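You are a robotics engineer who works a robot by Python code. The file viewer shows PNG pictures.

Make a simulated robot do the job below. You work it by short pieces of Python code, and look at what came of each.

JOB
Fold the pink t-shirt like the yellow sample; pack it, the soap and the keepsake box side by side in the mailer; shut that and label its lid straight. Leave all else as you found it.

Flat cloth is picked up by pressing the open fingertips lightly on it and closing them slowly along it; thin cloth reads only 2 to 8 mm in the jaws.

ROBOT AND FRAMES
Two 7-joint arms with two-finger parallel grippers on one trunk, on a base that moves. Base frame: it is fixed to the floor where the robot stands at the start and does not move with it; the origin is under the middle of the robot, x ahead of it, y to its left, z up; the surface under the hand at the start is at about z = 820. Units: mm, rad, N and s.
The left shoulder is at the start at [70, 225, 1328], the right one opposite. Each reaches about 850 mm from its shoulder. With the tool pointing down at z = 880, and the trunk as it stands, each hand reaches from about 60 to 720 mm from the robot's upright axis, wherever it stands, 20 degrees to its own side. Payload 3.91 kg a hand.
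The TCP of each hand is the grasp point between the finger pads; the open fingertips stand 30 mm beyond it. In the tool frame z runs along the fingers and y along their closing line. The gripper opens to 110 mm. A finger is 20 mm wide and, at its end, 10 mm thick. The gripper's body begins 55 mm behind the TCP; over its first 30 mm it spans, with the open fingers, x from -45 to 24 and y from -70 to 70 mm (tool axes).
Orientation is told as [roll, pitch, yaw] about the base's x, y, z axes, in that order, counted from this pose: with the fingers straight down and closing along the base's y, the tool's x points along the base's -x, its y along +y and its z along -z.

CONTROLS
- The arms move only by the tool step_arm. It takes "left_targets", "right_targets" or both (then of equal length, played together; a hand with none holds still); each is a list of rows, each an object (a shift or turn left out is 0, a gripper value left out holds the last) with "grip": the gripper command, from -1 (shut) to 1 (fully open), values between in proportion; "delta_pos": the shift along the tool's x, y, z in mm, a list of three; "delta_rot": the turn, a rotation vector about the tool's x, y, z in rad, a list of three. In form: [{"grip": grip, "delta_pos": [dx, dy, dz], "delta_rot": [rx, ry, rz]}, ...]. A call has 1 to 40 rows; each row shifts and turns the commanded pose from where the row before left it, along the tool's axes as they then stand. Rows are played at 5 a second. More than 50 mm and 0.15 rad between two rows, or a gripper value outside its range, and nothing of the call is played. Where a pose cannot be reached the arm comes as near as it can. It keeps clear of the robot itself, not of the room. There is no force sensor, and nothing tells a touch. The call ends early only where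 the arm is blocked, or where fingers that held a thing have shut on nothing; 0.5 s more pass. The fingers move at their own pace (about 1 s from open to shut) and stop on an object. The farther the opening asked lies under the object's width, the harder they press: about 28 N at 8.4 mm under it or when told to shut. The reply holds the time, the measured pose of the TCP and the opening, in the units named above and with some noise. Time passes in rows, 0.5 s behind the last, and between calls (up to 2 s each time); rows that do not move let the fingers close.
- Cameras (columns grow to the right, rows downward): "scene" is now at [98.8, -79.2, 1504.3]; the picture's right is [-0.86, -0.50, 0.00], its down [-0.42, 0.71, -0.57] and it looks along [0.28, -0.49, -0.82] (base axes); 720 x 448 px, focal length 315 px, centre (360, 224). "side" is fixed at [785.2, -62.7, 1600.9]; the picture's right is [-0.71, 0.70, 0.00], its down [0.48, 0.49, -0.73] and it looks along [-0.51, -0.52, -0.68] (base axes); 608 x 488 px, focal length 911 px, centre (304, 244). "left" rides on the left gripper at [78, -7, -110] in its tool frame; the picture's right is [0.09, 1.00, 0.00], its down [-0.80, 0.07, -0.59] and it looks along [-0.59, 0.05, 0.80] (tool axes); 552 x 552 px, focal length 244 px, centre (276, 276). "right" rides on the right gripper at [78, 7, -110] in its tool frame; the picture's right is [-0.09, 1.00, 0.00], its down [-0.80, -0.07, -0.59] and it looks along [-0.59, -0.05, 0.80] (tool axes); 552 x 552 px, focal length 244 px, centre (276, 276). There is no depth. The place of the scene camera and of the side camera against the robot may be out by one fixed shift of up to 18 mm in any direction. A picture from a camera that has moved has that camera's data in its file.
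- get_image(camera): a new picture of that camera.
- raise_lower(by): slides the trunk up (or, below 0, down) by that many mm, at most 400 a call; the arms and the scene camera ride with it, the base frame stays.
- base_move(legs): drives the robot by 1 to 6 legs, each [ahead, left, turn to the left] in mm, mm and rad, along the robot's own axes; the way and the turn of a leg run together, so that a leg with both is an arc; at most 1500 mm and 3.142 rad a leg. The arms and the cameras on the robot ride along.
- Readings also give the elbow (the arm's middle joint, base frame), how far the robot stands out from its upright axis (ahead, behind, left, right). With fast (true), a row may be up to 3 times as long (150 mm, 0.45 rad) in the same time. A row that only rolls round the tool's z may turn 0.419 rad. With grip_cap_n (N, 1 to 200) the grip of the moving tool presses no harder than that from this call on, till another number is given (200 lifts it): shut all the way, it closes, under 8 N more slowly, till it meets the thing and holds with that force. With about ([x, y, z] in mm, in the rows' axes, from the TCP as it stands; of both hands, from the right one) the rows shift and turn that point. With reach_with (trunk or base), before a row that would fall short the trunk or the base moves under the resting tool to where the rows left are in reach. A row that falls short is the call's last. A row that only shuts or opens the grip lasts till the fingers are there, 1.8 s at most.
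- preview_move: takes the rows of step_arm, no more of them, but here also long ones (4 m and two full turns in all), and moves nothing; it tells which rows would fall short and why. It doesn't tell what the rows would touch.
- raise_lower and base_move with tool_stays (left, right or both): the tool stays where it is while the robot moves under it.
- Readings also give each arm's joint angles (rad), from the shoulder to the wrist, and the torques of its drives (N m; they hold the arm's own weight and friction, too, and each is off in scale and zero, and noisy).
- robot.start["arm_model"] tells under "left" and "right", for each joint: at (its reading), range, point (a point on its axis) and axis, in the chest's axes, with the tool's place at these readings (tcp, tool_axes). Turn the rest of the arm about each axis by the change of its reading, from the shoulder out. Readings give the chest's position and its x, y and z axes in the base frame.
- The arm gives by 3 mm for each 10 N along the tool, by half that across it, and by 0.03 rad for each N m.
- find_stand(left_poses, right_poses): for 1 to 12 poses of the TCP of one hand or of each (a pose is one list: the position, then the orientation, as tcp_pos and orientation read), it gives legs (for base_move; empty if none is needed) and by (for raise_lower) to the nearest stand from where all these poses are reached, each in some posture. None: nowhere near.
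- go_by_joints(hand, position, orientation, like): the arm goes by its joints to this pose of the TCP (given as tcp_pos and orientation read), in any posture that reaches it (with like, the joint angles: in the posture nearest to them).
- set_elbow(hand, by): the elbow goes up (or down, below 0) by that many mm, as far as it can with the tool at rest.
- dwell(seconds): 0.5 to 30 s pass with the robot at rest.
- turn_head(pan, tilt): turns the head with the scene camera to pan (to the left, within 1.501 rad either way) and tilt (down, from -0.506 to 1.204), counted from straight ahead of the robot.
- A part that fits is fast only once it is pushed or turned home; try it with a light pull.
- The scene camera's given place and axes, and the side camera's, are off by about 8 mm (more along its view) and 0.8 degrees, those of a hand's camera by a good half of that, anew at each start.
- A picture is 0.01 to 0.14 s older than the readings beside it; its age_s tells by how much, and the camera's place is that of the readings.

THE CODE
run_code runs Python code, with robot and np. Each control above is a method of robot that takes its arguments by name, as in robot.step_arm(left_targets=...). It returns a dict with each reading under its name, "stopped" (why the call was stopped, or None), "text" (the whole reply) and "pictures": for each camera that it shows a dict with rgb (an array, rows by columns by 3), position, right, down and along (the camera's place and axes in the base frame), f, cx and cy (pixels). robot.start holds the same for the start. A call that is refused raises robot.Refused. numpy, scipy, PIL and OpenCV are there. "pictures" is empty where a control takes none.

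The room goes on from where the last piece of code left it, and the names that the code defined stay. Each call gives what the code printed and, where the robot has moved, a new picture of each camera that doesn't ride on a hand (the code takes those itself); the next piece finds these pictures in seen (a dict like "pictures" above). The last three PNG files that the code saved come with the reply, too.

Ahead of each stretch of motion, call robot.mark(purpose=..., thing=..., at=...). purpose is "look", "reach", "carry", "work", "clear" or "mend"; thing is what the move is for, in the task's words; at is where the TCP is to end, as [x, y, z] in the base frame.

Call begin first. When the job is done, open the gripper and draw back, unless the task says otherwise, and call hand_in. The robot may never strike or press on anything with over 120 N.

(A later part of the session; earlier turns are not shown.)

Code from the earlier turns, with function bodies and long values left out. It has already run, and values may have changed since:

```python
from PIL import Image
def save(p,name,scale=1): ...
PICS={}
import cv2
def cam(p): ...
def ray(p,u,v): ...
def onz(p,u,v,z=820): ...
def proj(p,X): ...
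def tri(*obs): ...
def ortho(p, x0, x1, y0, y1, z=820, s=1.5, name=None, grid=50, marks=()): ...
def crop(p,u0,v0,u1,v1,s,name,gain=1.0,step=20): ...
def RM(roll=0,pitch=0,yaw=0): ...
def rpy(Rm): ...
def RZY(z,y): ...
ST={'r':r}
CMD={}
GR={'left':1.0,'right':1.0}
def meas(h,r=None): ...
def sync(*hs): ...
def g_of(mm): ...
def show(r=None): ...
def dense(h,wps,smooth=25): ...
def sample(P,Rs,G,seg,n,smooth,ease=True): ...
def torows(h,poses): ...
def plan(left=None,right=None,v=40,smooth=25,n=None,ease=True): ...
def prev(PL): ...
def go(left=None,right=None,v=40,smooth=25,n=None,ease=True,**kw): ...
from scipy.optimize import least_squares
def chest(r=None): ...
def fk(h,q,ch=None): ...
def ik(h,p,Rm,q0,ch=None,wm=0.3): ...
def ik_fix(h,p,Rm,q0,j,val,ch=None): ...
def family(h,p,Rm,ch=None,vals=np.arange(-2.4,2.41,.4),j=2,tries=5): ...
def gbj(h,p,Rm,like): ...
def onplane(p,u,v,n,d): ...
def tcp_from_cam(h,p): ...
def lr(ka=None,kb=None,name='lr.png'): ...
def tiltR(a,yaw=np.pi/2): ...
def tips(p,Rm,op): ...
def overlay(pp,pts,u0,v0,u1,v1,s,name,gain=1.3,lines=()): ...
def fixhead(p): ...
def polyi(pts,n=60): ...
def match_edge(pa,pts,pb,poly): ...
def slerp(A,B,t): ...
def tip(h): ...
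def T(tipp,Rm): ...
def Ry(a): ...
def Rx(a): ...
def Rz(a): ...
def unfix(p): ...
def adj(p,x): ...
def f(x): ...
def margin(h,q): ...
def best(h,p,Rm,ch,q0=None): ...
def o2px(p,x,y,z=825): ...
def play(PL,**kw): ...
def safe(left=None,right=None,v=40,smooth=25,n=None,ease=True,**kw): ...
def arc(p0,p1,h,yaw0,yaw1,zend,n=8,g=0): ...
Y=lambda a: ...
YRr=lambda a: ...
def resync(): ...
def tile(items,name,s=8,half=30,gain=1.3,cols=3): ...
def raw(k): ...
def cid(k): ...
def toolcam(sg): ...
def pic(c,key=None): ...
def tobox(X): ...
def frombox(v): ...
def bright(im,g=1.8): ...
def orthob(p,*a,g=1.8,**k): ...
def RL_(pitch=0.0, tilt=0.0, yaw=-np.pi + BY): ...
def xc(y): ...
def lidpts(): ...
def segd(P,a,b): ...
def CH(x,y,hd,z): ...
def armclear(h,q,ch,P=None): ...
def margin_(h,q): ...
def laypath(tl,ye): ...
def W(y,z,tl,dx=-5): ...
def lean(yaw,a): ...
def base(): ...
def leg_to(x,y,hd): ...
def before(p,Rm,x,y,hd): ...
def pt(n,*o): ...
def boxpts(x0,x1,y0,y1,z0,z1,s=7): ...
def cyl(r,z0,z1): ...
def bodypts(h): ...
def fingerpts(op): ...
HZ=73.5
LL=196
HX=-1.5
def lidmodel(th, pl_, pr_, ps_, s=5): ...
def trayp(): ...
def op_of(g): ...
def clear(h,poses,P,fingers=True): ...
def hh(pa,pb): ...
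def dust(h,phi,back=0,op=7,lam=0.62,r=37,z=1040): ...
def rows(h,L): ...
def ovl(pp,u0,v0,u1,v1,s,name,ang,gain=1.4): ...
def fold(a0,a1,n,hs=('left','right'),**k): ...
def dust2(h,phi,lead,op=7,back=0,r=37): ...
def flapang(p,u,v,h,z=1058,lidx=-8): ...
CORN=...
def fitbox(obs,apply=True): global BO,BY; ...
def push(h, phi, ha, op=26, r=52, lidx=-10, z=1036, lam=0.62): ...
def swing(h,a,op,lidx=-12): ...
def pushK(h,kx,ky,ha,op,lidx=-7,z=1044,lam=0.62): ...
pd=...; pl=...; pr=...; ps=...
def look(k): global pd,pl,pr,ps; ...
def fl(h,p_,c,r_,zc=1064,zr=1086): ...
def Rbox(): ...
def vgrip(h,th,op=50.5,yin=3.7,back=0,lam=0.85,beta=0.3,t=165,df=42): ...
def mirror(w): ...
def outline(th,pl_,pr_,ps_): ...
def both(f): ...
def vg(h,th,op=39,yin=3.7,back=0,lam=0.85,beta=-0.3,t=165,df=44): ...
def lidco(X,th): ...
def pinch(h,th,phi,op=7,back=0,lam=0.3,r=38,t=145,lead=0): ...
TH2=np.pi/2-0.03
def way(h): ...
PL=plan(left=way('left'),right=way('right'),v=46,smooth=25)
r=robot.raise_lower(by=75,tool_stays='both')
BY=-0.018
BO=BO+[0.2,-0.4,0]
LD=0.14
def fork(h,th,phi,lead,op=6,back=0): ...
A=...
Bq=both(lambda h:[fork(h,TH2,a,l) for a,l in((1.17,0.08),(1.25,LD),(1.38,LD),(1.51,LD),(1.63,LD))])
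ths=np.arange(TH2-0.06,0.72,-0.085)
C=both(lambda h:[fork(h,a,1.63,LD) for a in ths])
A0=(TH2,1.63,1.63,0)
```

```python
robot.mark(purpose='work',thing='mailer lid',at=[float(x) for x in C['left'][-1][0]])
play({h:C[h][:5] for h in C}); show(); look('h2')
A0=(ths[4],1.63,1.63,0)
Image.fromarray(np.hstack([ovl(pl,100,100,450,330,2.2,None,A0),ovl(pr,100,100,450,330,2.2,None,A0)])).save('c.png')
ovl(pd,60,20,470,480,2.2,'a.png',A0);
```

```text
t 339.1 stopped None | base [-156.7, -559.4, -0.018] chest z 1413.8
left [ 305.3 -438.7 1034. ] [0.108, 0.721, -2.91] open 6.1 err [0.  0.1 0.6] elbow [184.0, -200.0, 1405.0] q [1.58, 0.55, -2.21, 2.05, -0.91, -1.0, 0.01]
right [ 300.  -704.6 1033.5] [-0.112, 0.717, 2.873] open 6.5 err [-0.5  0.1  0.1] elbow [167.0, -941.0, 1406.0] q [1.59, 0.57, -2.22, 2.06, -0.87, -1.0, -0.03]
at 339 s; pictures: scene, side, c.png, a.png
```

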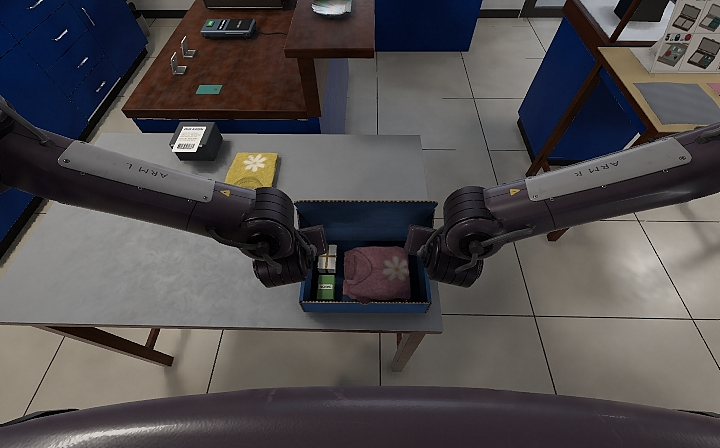

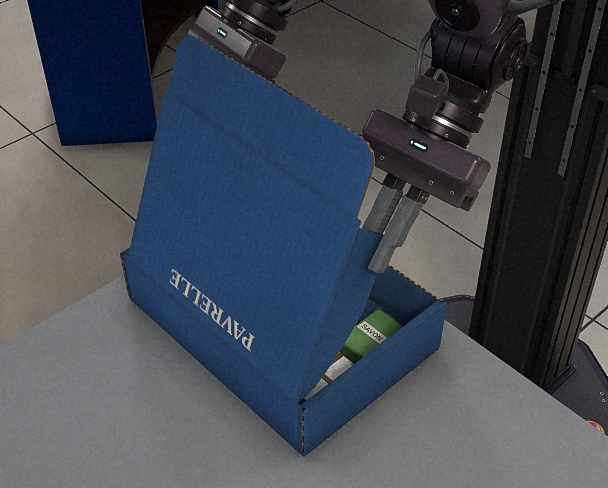

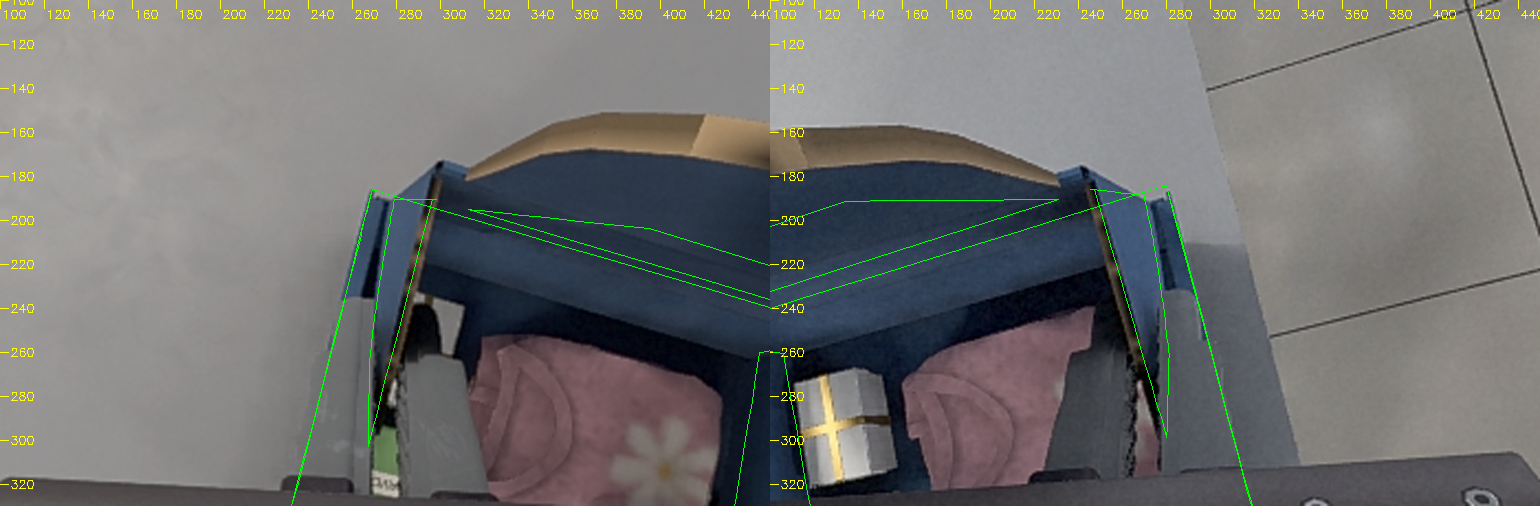

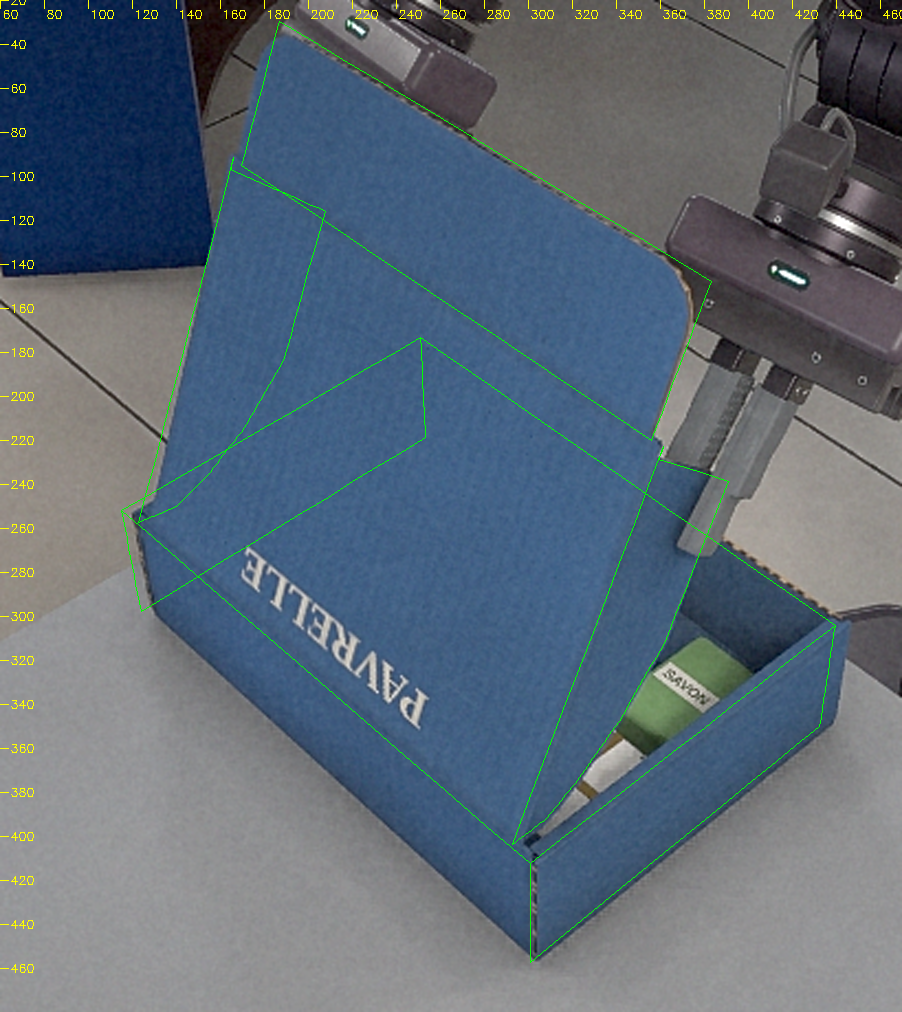

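```python
th0=ths[4]
C2=both(lambda h:[fork(h,th0,1.63,0.05,op=0),fork(h,th0,1.63,0.03,op=0),fork(h,th0,1.63,0.03,op=0)]+[fork(h,a,1.63,0.03,op=0) for a in (1.08,1.0,0.92,0.84,0.77)])
rr=prev(C2)
if 'every row' in rr['text']:
    play(C2,grip_cap_n=10); show(); look('h3')
    A0=(0.8,1.63,1.63,0)
    Image.fromarray(np.hstack([ovl(pl,100,100,450,330,2.2,None,A0),ovl(pr,100,100,450,330,2.2,None,A0)])).save('c.png')
    ovl(pd,90,20,500,480,2.2,'a.png',A0);
```

```text
8 rows: every row is in reach
t 341.8 stopped None | base [-156.7, -559.4, -0.018] chest z 1413.3
left [ 263.8 -438.   982.9] [0.141, 1.098, -2.976] open 0.0 err [ 0.9 -0.4  0.6] elbow [207.0, -283.0, 1355.0] q [1.43, 0.24, -2.56, 1.95, -0.72, -1.56, 0.18]
right [ 258.3 -704.3  982.4] [-0.141, 1.098, 2.939] open 0.0 err [0.2 0.1 0.1] elbow [197.0, -852.0, 1353.0] q [1.42, 0.24, -2.56, 1.95, -0.79, -1.57, 0.25]
at 342 s; pictures: scene, side, c.png, a.png
```

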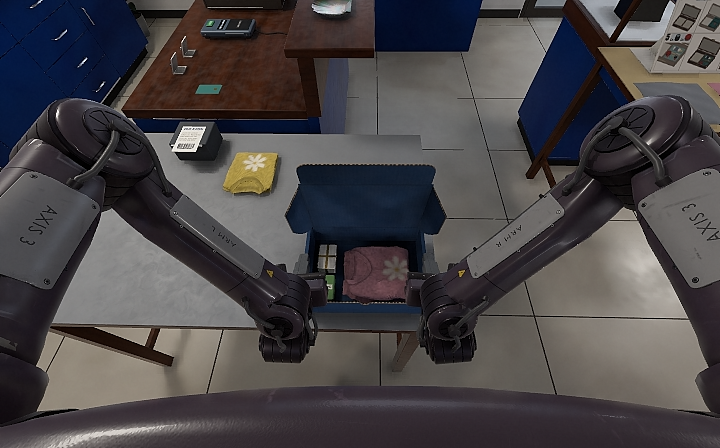

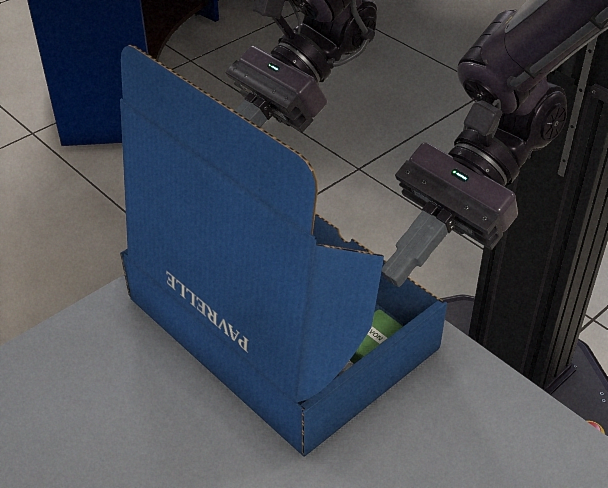

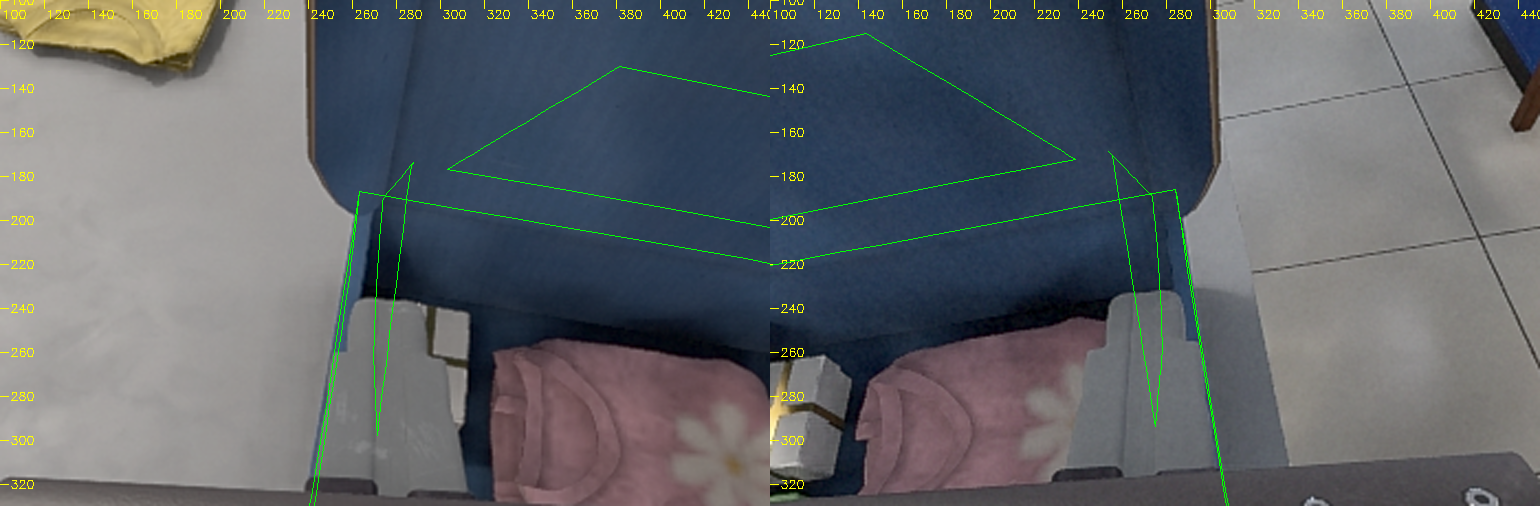

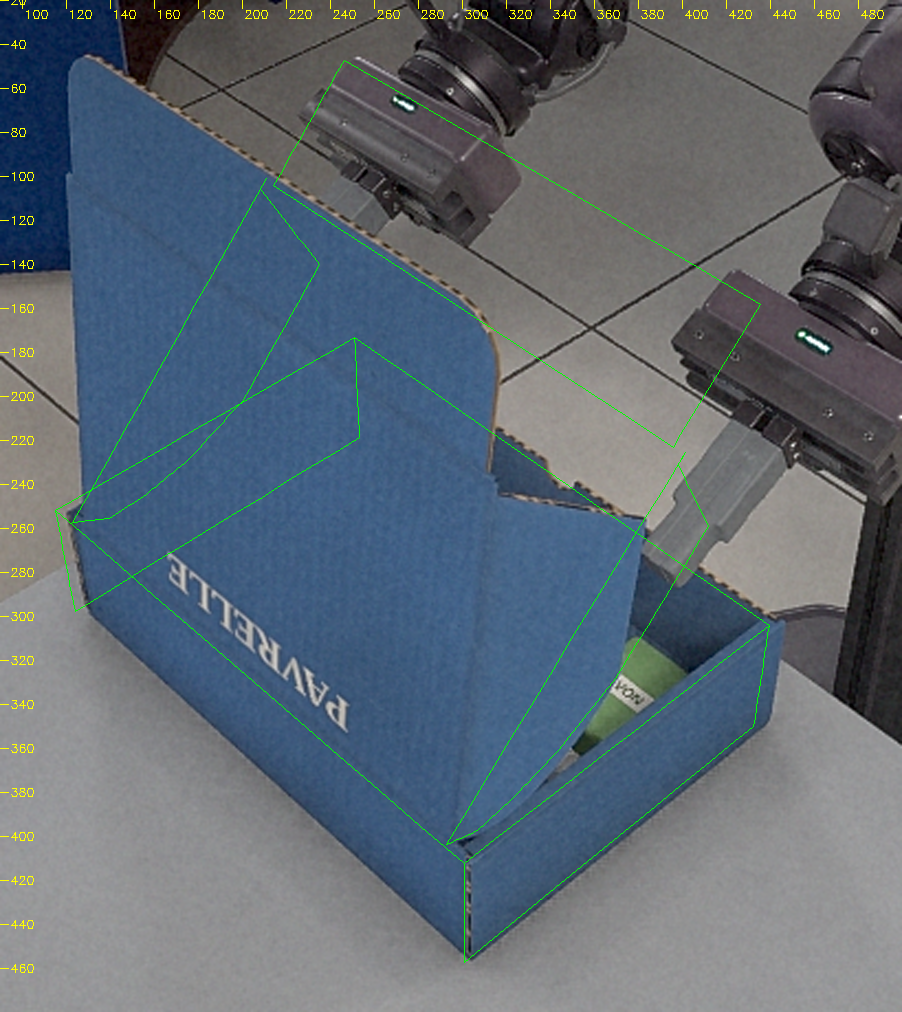

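```python
Image.fromarray(np.hstack([crop(pd,295,220,395,300,6,None,1.4,step=10),crop(pd,105,80,145,160,6,None,1.4,step=10)])).save('a.png')
crop(ps,275,150,455,250,7,'b.png',1.6,step=10)
Image.fromarray(np.hstack([crop(pd,285,385,325,465,7,None,1.4,step=10),crop(pd,415,285,455,365,7,None,1.4,step=10),crop(pd,105,235,145,315,7,None,1.4,step=10)])).save('c.png')
dh=PICS['d_h1']
print([np.round(proj(pd,frombox(CORN[k])),1) for k in('BLb','BRb','FLr','BLr')])
```

```text
[array([300.7, 457.1]), array([123.9, 297.6]), array([439.5, 304. ]), array([300.7, 412.3])]
at 342 s; pictures: a.png, b.png, c.png
```

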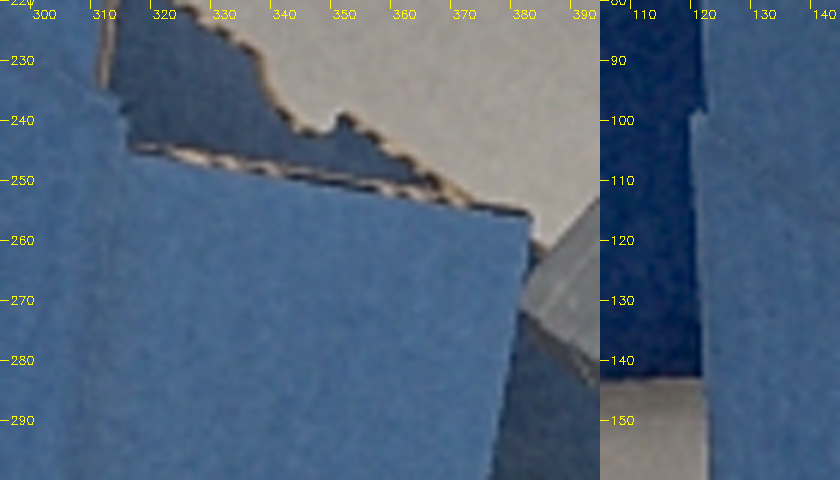

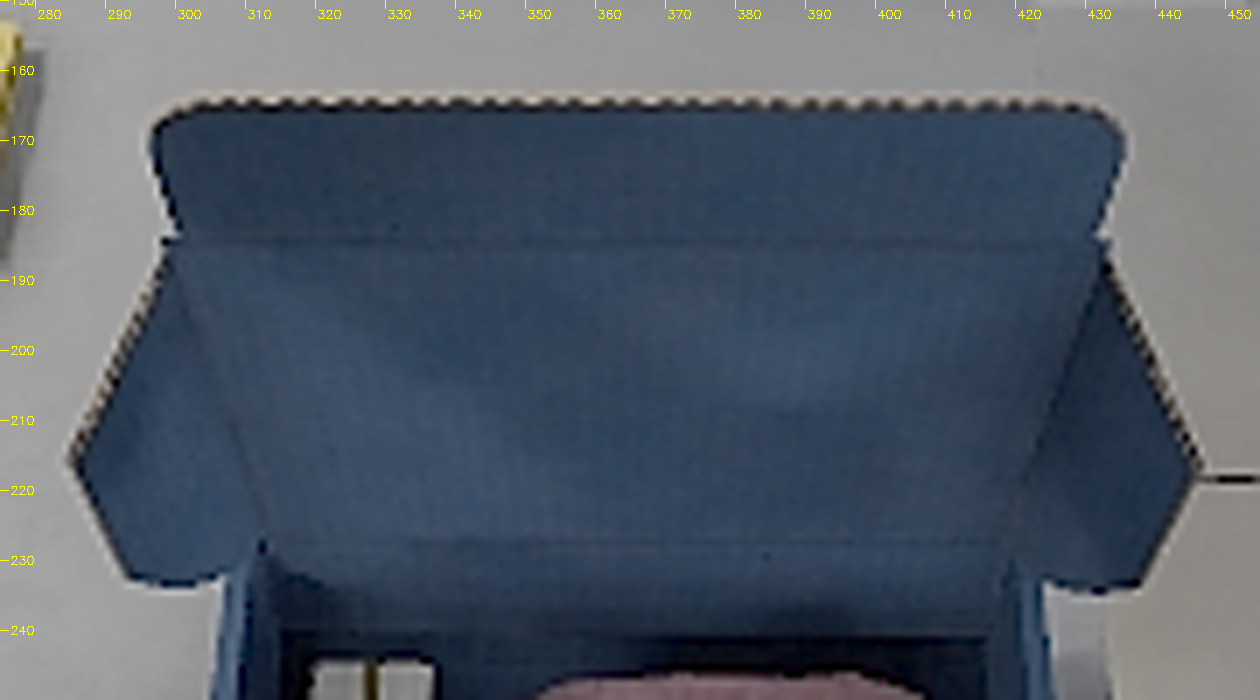

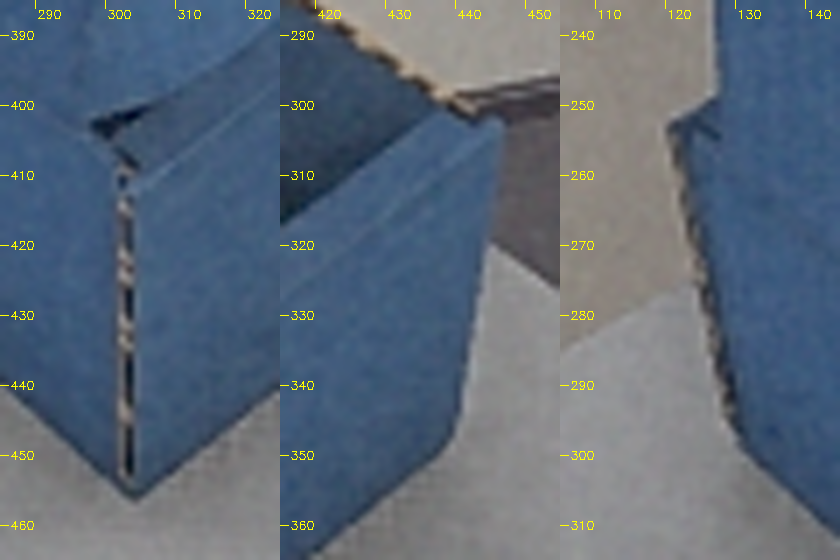

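```python
def gray(p): return cv2.cvtColor(np.asarray(p['rgb']).astype(np.uint8),cv2.COLOR_RGB2Lab)[...,2].astype(np.float32)
def tmatch(pa,pb,u,v,w=9,s=22):
    A=cv2.resize(gray(pa)[v-w:v+w+1,u-w:u+w+1],None,fx=4,fy=4,interpolation=cv2.INTER_CUBIC); B=cv2.resize(gray(pb)[v-w-s:v+w+s+1,u-w-s:u+w+s+1],None,fx=4,fy=4,interpolation=cv2.INTER_CUBIC)
    R=cv2.matchTemplate(B,A,cv2.TM_CCOEFF_NORMED); _,m,_,l=cv2.minMaxLoc(R); return np.array([l[0]/4-s,l[1]/4-s]),m
REF=(PICS['d_h0'],BO.copy(),BY)
def track(p,keys=('BLb','BRb','FLb'),apply=True):
    global BO,BY
    p0,B0,Y0=REF; obs=[]
    for k in keys:
        uv=proj(p0,B0+Rz(Y0)@np.array(CORN[k],float)); d,m=tmatch(p0,p,int(round(uv[0])),int(round(uv[1]))); print(k,d,round(m,2))
        if m>0.8: obs.append((p,k,*(uv+d)))
    fitbox(obs,apply)
track(pd)
def lidpt(th,y,t,d=0,phi=None,s=1):
    a=np.array([-np.cos(th),0,np.sin(th)]); n=np.array([-np.sin(th),0,-np.cos(th)]); v=np.array([HX,y,HZ])+t*a
    if phi is not None: v=v+d*(np.cos(phi)*np.array([0,s,0])+np.sin(phi)*n)
    return frombox(v)
def f(x):
    th,a,b=x
    return np.concatenate([proj(pd,lidpt(th,-12.7,170,63.5,a))-[383,255.5],proj(pd,lidpt(th,-12.7,191))-[316,244.5],proj(pd,lidpt(th,-285.8,197))-[120.5,99],proj(ps,lidpt(th,-12.7,170,63.5,a))-[285,216],proj(ps,lidpt(th,-285.8,170,63.5,b,-1))-[446.7,217]])
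s=least_squares(f,[1.45,1.1,1.1]); print(s.x,np.degrees(s.x),np.round(s.fun,1)); TH3,PHL,PHR=s.x
```

```text
BLb [ 3.25 -1.  ] 0.97
BRb [ 3.75 -1.5 ] 0.99
FLb [ 3.5  -0.25] 0.99
[ 418.83 -423.25   -0.02] [-0.1 -0.   0.2  0.1 -0.1 -0.1]
[1.45 1.13 1.13] [83.04 64.99 64.86] [ 0.8 -0.7  0.   1.   0.4  0.2 -0.4  0.3 -0.6 -1.3]
at 342 s; pictures: none, as the robot has not moved
```

```python
KW=dict(r=35,t=141)
ENV=np.vstack([lidmodel(TH3,1.13,1.13,0),trayp()])
W_={h:[pinch(h,0.98,1.45,op=26,back=28,**KW),pinch(h,1.25,1.2,op=30,back=62,**KW),pinch(h,TH3,1.13,op=26,back=58,**KW),pinch(h,TH3,1.13,op=18,back=0,**KW)] for h in('left','right')}
PL=plan(left=W_['left'],right=W_['right'],v=42,smooth=16)
print(clear('left',PL['left'],ENV))
Bq=both(lambda h:[pinch(h,TH3,a,op=0,**KW) for a in(1.22,1.36,1.5,1.62)])
ths=np.r_[TH3-0.05,np.linspace(TH3-0.14,0.76,7)]
C=both(lambda h:[pinch(h,a,1.62,op=0,**KW) for a in ths])
rr=prev({h:PL[h]+Bq[h]+C[h] for h in PL})
if 'every row' in rr['text']:
    robot.mark(purpose='mend',thing='mailer dust flaps',at=[float(x) for x in W_['left'][-1][0]])
    play(PL,grip_cap_n=14); look('h4')
    A0=(TH3,1.13,1.13,0)
    Image.fromarray(np.hstack([ovl(pl,100,100,450,330,2.2,None,A0),ovl(pr,100,100,450,330,2.2,None,A0)])).save('c.png'); show()
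```

```text
[(92, 56), (109, 52), (105, 48), (102, 41), (102, 32), (109, 27), (101, 29), (74, 25), (51, 11), (39, 8), (26, 7)]
23 rows: left hand would fall short: row 3, 4, 5, 6, 7, 8, 9, 10, 11, 17, 18, 19, 20, 21, 22, 23 (row 3: joint 3 at its end (1 is at the shoulder); short by 18.0 mm and 0.122 rad; another posture of the arm reaches the last pose; with reach_with the robot looks for a place from which the rows are in reach)
right hand would fall short: row 3, 4, 5, 6, 7, 8, 9, 10, 11, 17, 18, 19, 20, 21, 22, 23 (row 3: joint 3 at its end (1 is at the shoulder); short by 18.0 mm and 0.122 rad; another posture of the arm reaches the last pose; with reach_with the robot looks for a place from which the rows are in reach)
at 342 s; pictures: scene, side
```

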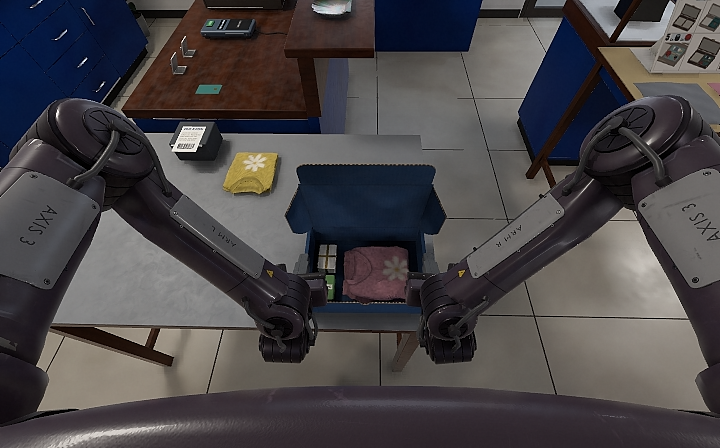

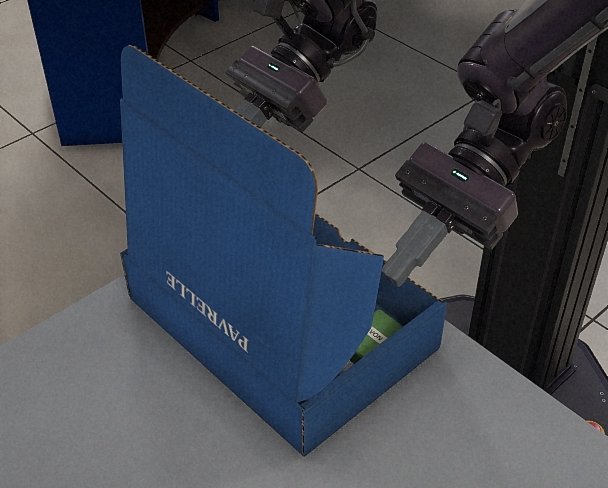

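```python
W_={h:[pinch(h,1.0,1.62,op=16,back=6,**KW),pinch(h,1.25,1.6,op=26,back=40,**KW),pinch(h,TH3-0.03,1.35,op=30,back=64,**KW),pinch(h,TH3,1.13,op=26,back=52,**KW),pinch(h,TH3,1.13,op=18,back=0,**KW)] for h in('left','right')}
PL=plan(left=W_['left'],right=W_['right'],v=40,smooth=14)
print(clear('left',PL['left'],ENV))
rr=prev({h:PL[h]+Bq[h]+C[h] for h in PL})
```

```text
[(92, 53), (98, 44), (84, 33), (84, 24), (86, 16), (86, 16), (76, 22), (68, 27), (61, 23), (51, 12), (39, 8), (26, 7)]
24 rows: left hand would fall short: row 24 (row 24: joint 3, 5 at its end (1 is at the shoulder); short by 9.0 mm and 0.052 rad; another posture of the arm reaches the last pose; with reach_with the robot looks for a place from which the rows are in reach)
at 342 s; pictures: scene, side
```

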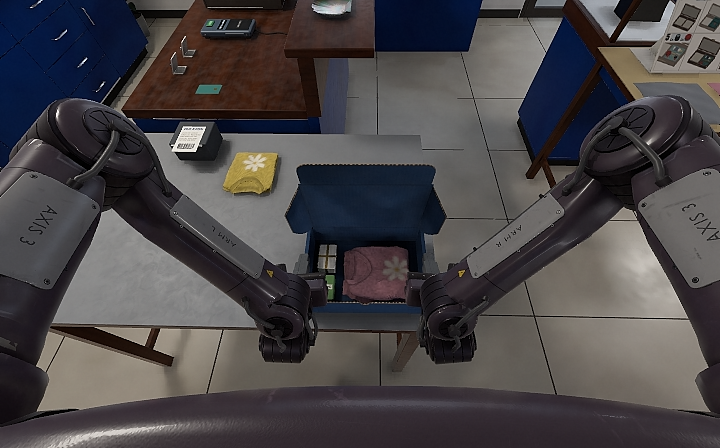

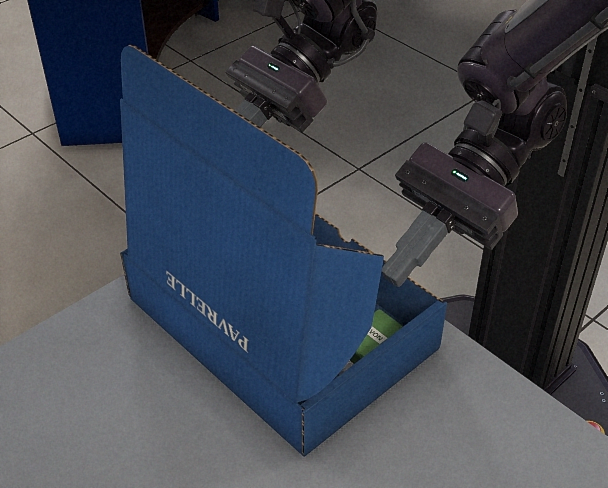

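```python
def fam(h,p,Rm,vals):
    out=[]
    for v in vals:
        bb=None
        for q0 in ([1.5,0.6,v,2.0,-1.0,-0.6,0],[0.8,0.8,v,2.0,0.9,-0.8,-1.5],[1.0,0.8,v,2.0,0,-1.2,-1.0]):
            q,e=ik_fix(h,p,Rm,np.array(q0),2,v)
            if bb is None or e<bb[0]-0.5: bb=(e,q)
        e,q=bb; q[6]=(q[6]+np.pi)%(2*np.pi)-np.pi
        out.append('   ---x%3d---   '%e if e>1.5 else '%4d %5.1f%5.1f%5.1f'%(fk(h,q)[2][3][2],q[4],q[5],q[6]))
    return out
vals=(-2.5,-2.2,-1.9,-1.6,-1.3,-1.0,-0.7,-0.4)
print(vals)
for th in (1.45,1.3,1.15,1.0,0.9,0.8,0.65,0.5):
    p,Rm,_=pinch('left',th,1.62,**KW); print(th,'|'.join(fam('left',p,Rm,vals)))
```

```text
(-2.5, -2.2, -1.9, -1.6, -1.3, -1.0, -0.7, -0.4)
1.45 1513  -0.7 -0.3 -0.1|1454  -0.9 -0.4 -0.3|1398  -1.1 -0.5 -0.4|1347  -1.2 -0.6 -0.5|1298  -1.3 -0.8 -0.6|1249  -1.5 -0.9 -0.7|1133   1.4 -1.6  2.5|1118   0.2 -1.6 -2.9
1.3 1496  -0.7 -0.6 -0.0|1432  -0.9 -0.7 -0.2|1375  -1.0 -0.8 -0.4|1325  -1.1 -0.9 -0.6|1279  -1.1 -1.0 -0.7|1233  -1.2 -1.1 -0.9|1187  -1.2 -1.2 -1.1|   ---x  2---   
1.15 1464  -0.7 -0.9 -0.0|1397  -0.7 -1.0 -0.4|1342  -0.7 -1.1 -0.7|1297  -0.6 -1.1 -1.0|1256  -0.4 -1.2 -1.3|1209  -0.0 -1.2 -1.9|1139   0.6 -1.1 -2.8|1122   0.7 -1.0  2.7
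1.0 1417  -0.6 -1.2 -0.1|1322   0.4 -1.2 -1.5|1272   0.7 -1.2 -1.9|1233   0.8 -1.1 -2.2|1198   0.8 -1.0 -2.5|1165   0.8 -0.9 -2.7|1138   0.7 -0.8 -3.0|1134   0.5 -0.7  2.9
0.9 1312   1.1 -1.2 -1.8|1267   1.1 -1.1 -2.1|1234   1.1 -1.0 -2.3|1206   1.1 -0.9 -2.5|1182   1.0 -0.8 -2.6|1159   0.9 -0.7 -2.8|1141   0.7 -0.6 -3.0|1143   0.5 -0.5  3.0
0.8 1338  -1.4 -1.5  0.8|1234   1.4 -1.0 -2.3|1210   1.3 -0.9 -2.4|1189   1.2 -0.8 -2.5|1171   1.1 -0.6 -2.7|1155   0.9 -0.5 -2.8|1145   0.7 -0.4 -3.0|1150   0.4 -0.3  3.1
0.65 1299  -1.1 -1.7  0.5|   ---x 11---   |1183   1.4 -0.7 -2.5|1169   1.3 -0.5 -2.5|1157   1.2 -0.4 -2.6|1149   1.0 -0.3 -2.7|1146   0.7 -0.1 -2.9|1154   0.4 -0.0 -3.1
0.5 1254  -1.1 -1.9  0.5|   ---x 17---   |   ---x 10---   |1150   1.4 -0.3 -2.5|1143   1.2 -0.1 -2.5|1139   1.0  0.0 -2.7|1141   0.8  0.2 -2.8|1149   0.4  0.3 -3.1
at 342 s; pictures: none, as the robot has not moved
```

```python
robot.mark(purpose='mend',thing='mailer dust flaps',at=[float(x) for x in W_['left'][-1][0]])
play(PL,grip_cap_n=14); look('h4')
A0=(TH3,1.13,1.13,0)
Image.fromarray(np.hstack([ovl(pl,100,100,450,330,2.2,None,A0),ovl(pr,100,100,450,330,2.2,None,A0)])).save('c.png'); show()
```

```text
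t 344.7 stopped None | base [-156.7, -559.4, -0.018] chest z 1412.1
left [ 358.3 -416.6 1059.3] [-0.059, 0.407, 2.651] open 19.4 err [ 0.7 -0.6  0.7] elbow [151.0, -152.0, 1445.0] q [1.76, 0.74, -2.18, 1.9, -0.77, -0.31, -0.96]
right [ 350.8 -725.8 1058.2] [0.056, 0.405, -2.705] open 18.7 err [ 0.4  0.3 -0.4] elbow [135.0, -984.1, 1441.0] q [1.74, 0.75, -2.17, 1.91, -0.78, -0.32, -0.96]
at 345 s; pictures: scene, side, c.png
```

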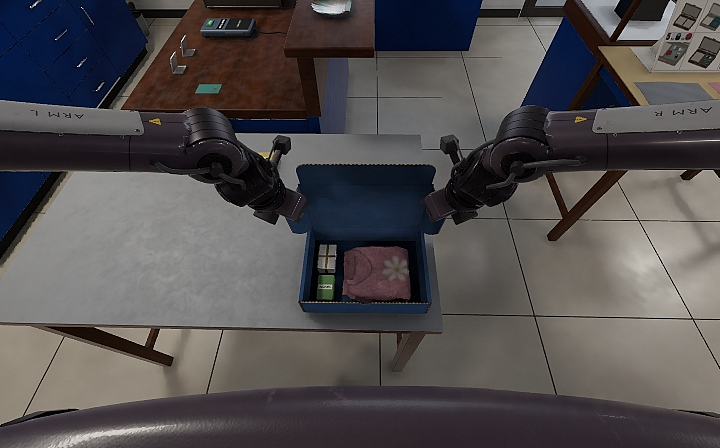

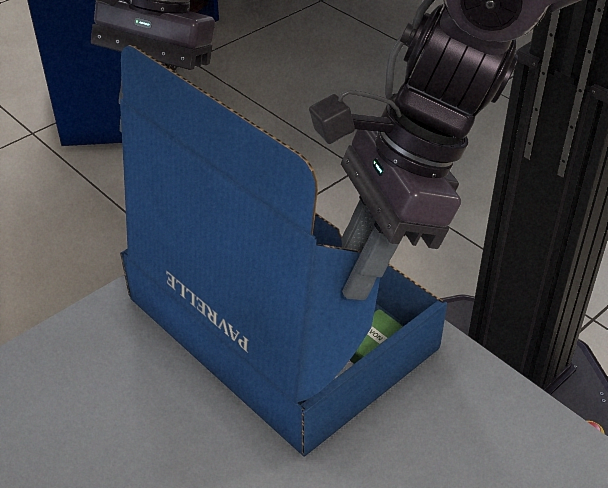

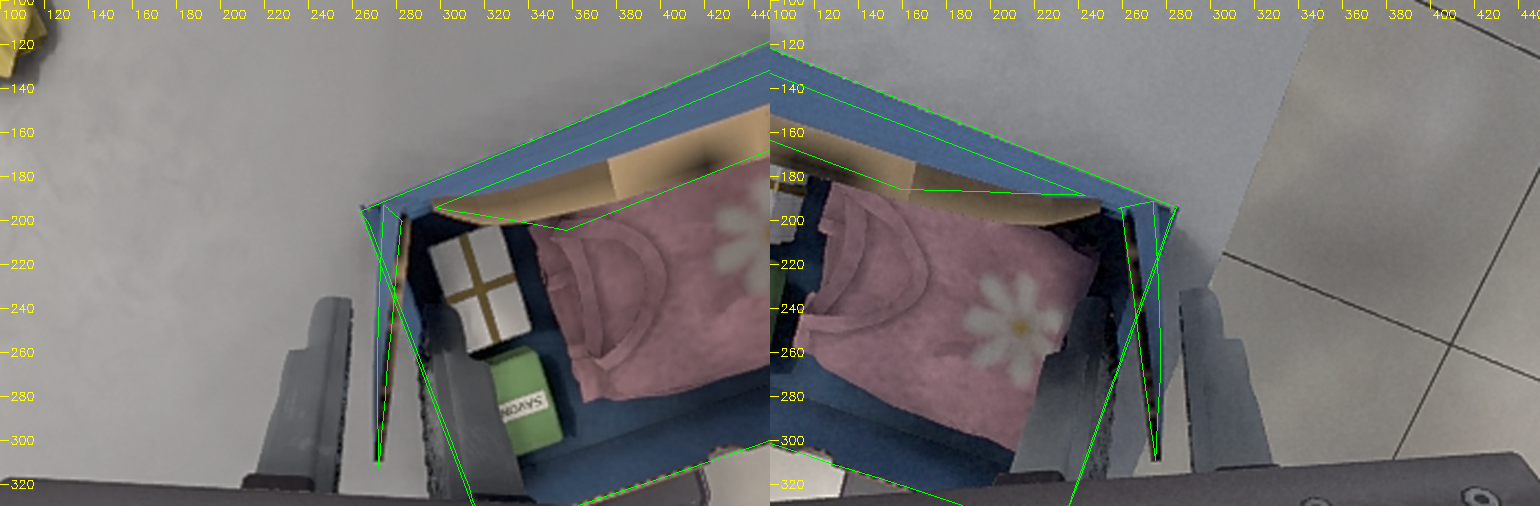

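```python
def Bpose(th,psi,r=45,pitch=0.55,op=90,y=-149,off=0,cam=1):
    a=np.array([-np.cos(th),0,np.sin(th)]); n=np.array([-np.sin(th),0,-np.cos(th)])
    d=np.cos(psi)*a+np.sin(psi)*n; o=np.sin(psi)*a-np.cos(psi)*n
    K=np.array([HX,y,HZ])+LL*a+r*d+(1.3+off)*o
    tz=np.array([np.sin(pitch),0,-np.cos(pitch)]); tx=np.array([0,-cam*1.,0]); Rm=np.stack([tx,np.cross(tz,tx),tz],1)
    sg=-np.sign(Rm[0,1])
    return (frombox(K-Rm@[0,sg*op/2,30]),Rbox()@Rm,op)
def exitw(h,th):
    s=1 if h=='left' else -1
    p1=pinch(h,th,1.62,op=26,r=35,t=141); p2=pinch(h,th,1.62,op=26,r=84,t=141,back=6)
    Rr=Ry(0.25)@p2[1]
    return [p2,(p2[0]+[0,s*70,5],p2[1],26),(p2[0]+[25,s*125,50],Rr,40)]
save_=dict(CMD),dict(GR)
THE=0.82
ths=np.r_[TH3-0.05,np.linspace(TH3-0.14,THE,6)]
C=both(lambda h:[pinch(h,a,1.62,op=0,**KW) for a in ths])
for h in C: CMD[h]=C[h][-1][:2]; GR[h]=g_of(26)
b0=Bpose(THE,0,pitch=0.05,op=60,off=25)
wr=exitw('right',THE); wr+=[(b0[0]+[-15,-185,15],slerp(wr[-1][1],b0[1],0.6),50),(b0[0]+[0,-70,25],b0[1],60),b0]
EX=plan(right=wr,v=46,smooth=18)
ENV=np.vstack([lidmodel(THE,1.56,1.56,0),trayp()]); print(clear('right',EX['right'],ENV)); print(hh([C['left'][-1]]*len(EX['right']),EX['right']))
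CMD.update(save_[0]); GR.update(save_[1])
rr=prev({'right':Bq['right']+C['right']+EX['right'],'left':Bq['left']+C['left']+[C['left'][-1]]*len(EX['right'])})
```

```text
[(31, 11), (43, 12), (59, 16), (68, 48), (52, 71), (52, 83), (40, 73), (24, 60), (26, 54), (46, 58), (56, 62), (74, 70), (91, 75), (92, 58), (91, 37), (96, 30), (101, 32), (107, 35), (100, 30), (89, 22), (84, 18)]
[123, 126, 162, 200, 228, 241, 228, 220, 217, 219, 224, 227, 232, 227, 215, 203, 195, 180, 151, 121, 107]
32 rows: right hand would fall short: row 15, 16, 17 (row 15: joint 3, 5 at its end (1 is at the shoulder); short by 28.0 mm and 0.035 rad; another posture of the arm reaches the last pose; with reach_with the robot looks for a place from which the rows are in reach)
at 345 s; pictures: scene, side
```

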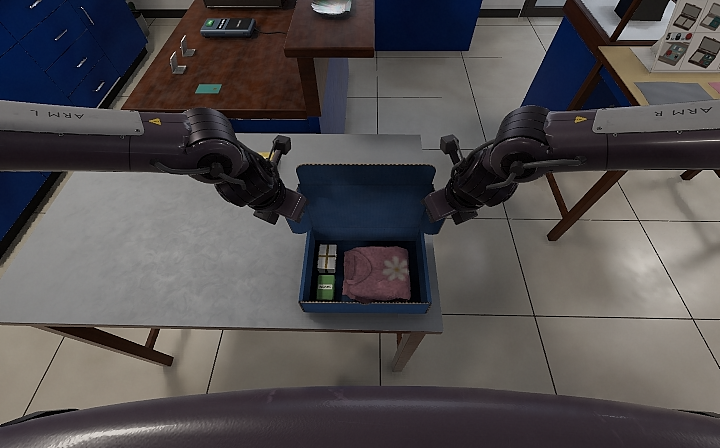

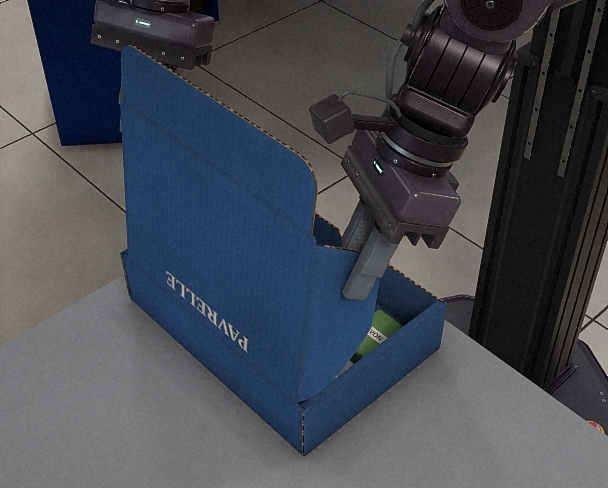

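```python
def exitw(h,th):
    s=1 if h=='left' else -1
    p2=pinch(h,th,1.62,op=26,r=80,t=146,lam=0.12)
    R3=Rz(-s*0.15)@Ry(0.15)@p2[1]; R4=Rz(-s*0.35)@Ry(0.35)@p2[1]; tp=p2[0]+30*p2[1][:,2]
    return [p2,(T(tp+[0,s*55,8],R3),R3,26),(T(tp+[20,s*95,60],R4),R4,40)]
for h in C: CMD[h]=C[h][-1][:2]; GR[h]=g_of(26)
wr=exitw('right',THE); wr+=[(b0[0]+[-5,-185,15],slerp(wr[-1][1],b0[1],0.6),50),(b0[0]+[0,-70,25],b0[1],60),b0]
EX=plan(right=wr,v=46,smooth=18); EL=plan(left=exitw('left',THE),v=46,smooth=18)
print(clear('right',EX['right'],ENV))
CMD.update(save_[0]); GR.update(save_[1])
rr=prev({'right':Bq['right']+C['right']+EX['right'],'left':Bq['left']+C['left']+[C['left'][-1]]*len(EX['right'])})
rr=prev({'left':Bq['left']+C['left']+EL['left']})
```

```text
[(26, 11), (25, 11), (31, 3), (44, 29), (25, 45), (34, 58), (35, 56), (31, 52), (31, 46), (45, 44), (61, 48), (75, 55), (87, 65), (99, 74), (103, 71), (97, 52), (96, 37), (99, 34), (103, 34), (107, 36), (101, 30), (89, 22), (84, 18)]
34 rows: right hand would fall short: row 13, 14, 15, 16, 17, 31 (row 13: joint 3 at its end (1 is at the shoulder); short by 8.0 mm and 0.035 rad; another posture of the arm reaches the last pose; with reach_with the robot looks for a place from which the rows are in reach)
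17 rows: every row is in reach
at 345 s; pictures: scene, side
```

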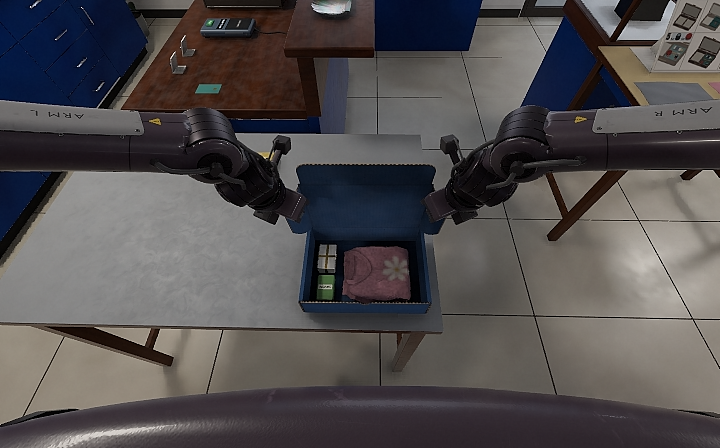

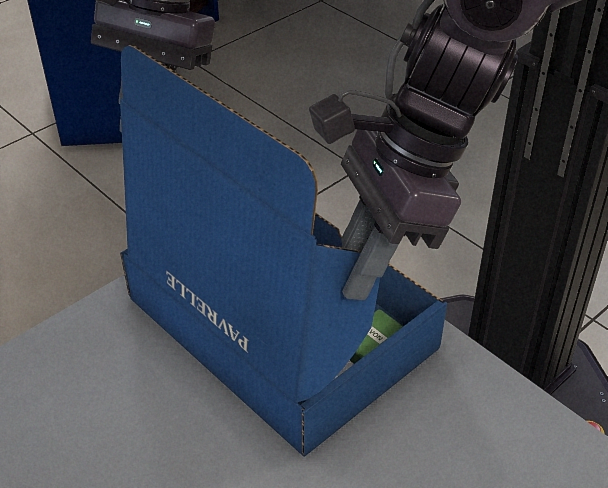

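```python
for h in('left','right'):
    r=robot.set_elbow(hand=h,by=-135); ST['r']=r; print(r['stopped'])
show()
for THE in (0.82,0.6):
    ths=np.r_[TH3-0.05,np.linspace(TH3-0.14,THE,int((TH3-0.14-THE)/0.09)+1)]
    C=both(lambda h:[pinch(h,a,1.62,op=0,**KW) for a in ths]); prev({h:Bq[h]+C[h] for h in C})
```

```text
None
None
t 348.0 stopped None | base [-156.7, -559.4, -0.018] chest z 1414.4
left [ 358.5 -416.5 1059.4] [-0.059, 0.407, 2.653] open 19.4 err [ 0.9 -0.5  0.8] elbow [109.0, -129.0, 1314.0] q [1.06, 0.85, -1.29, 1.84, -1.15, -0.57, -1.26]
right [ 350.4 -726.  1058.4] [0.054, 0.405, -2.707] open 18.7 err [-0.   0.1 -0.2] elbow [88.0, -1002.1, 1303.0] q [0.99, 0.84, -1.21, 1.85, -1.18, -0.6, -1.27]
11 rows: every row is in reach
13 rows: right hand would fall short: row 13 (row 13: the arm would meet the robot's body; short by 18.0 mm and 0.105 rad; another posture of the arm reaches the last pose; with reach_with the robot looks for a place from which the rows are in reach)
at 348 s; pictures: scene, side
```

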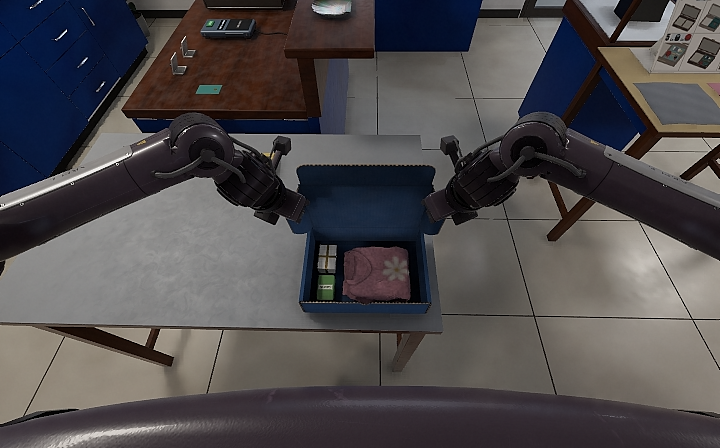

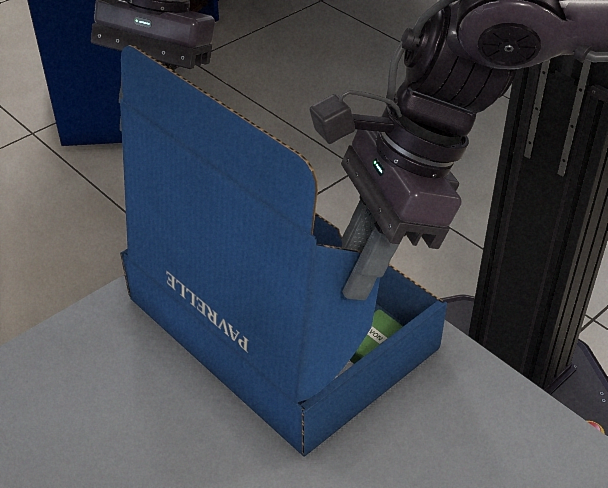

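```python
robot.mark(purpose='work',thing='mailer lid and dust flaps',at=[float(x) for x in pinch('left',0.6,1.62,**KW)[0]])
go(left=[(None,None,0)],right=[(None,None,0)],n=1)
print(ST['r']['left_opening'],ST['r']['right_opening'])
for n_ in (8,12,18):
    ths=np.linspace(TH3,0.58,n_+1)[1:]; C=both(lambda h:[pinch(h,a,1.62,op=0,**KW) for a in ths]); prev({h:Bq[h]+C[h] for h in C})
```

```text
t 350.0 stopped None | base [-156.7, -559.4, -0.018] chest z 1414.3
left [ 358.5 -416.5 1058.7] [-0.058, 0.407, 2.653] open 2.7 err [ 0.9 -0.5  0.1] elbow [109.0, -129.0, 1314.0] q [1.05, 0.85, -1.29, 1.84, -1.15, -0.57, -1.26]
right [ 351.  -726.3 1058.7] [0.056, 0.41, -2.707] open 2.4 err [ 0.6 -0.2  0.1] elbow [87.0, -1003.0, 1303.0] q [0.99, 0.84, -1.22, 1.85, -1.17, -0.6, -1.27]
2.7 2.4
12 rows: left hand would fall short: row 10 (row 10: joint 3, 5 at its end (1 is at the shoulder); short by 4.0 mm and 0.017 rad; another posture of the arm reaches the last pose; with reach_with the robot looks for a place from which the rows are in reach)
right hand would fall short: row 11, 12 (row 11: the arm would meet the robot's body; short by 3.0 mm and 0.017 rad; another posture of the arm reaches the last pose; with reach_with the robot looks for a place from which the rows are in reach)
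16 rows: left hand would fall short: row 13 (row 13: joint 3, 5 at its end (1 is at the shoulder); short by 4.0 mm and 0.017 rad; another posture of the arm reaches the last pose; with reach_with the robot looks for a place from which the rows are in reach)
22 rows: right hand would fall short: row 20, 21, 22 (row 20: the arm would meet the robot's body; short by 6.0 mm and 0.035 rad; another posture of the arm reaches the last pose; with reach_with the robot looks for a place from which the rows are in reach)
at 350 s; pictures: scene, side
```

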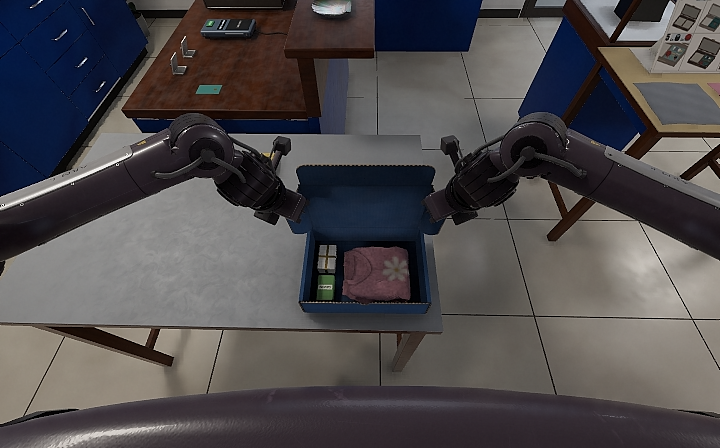

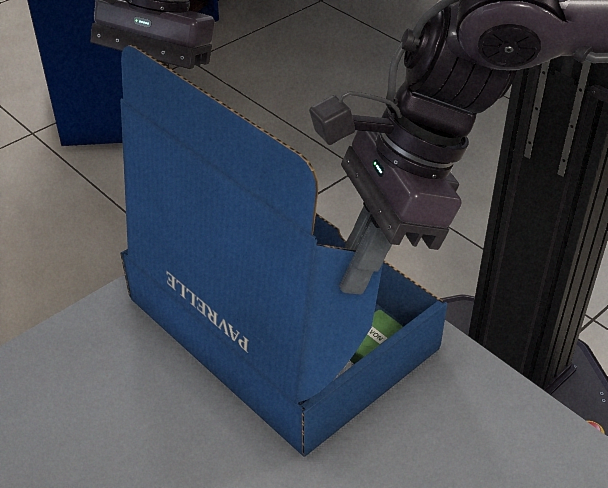

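```python
C=both(lambda h:[pinch(h,a,1.62,op=0,**KW) for a in (1.39,1.3,1.21,1.12)])
play({h:Bq[h]+C[h] for h in C}); show(); look('h5')
ovl(pd,90,20,500,480,2.2,'a.png',(1.12,1.62,1.62,0));
```

```text
t 352.2 stopped None | base [-156.7, -559.4, -0.018] chest z 1413.6
left [ 304.3 -435.5 1028.9] [0.033, 0.752, -3.089] open 2.7 err [0.6 0.2 0.3] elbow [96.0, -119.0, 1310.0] q [1.05, 0.89, -1.74, 2.09, -0.42, -1.16, -1.02]
right [ 297.9 -704.3 1029.6] [-0.028, 0.754, 3.053] open 2.7 err [ 0.4 -0.3  1. ] elbow [75.0, -1014.0, 1306.0] q [1.02, 0.91, -1.7, 2.1, -0.41, -1.17, -1.06]
at 352 s; pictures: scene, side, a.png
```

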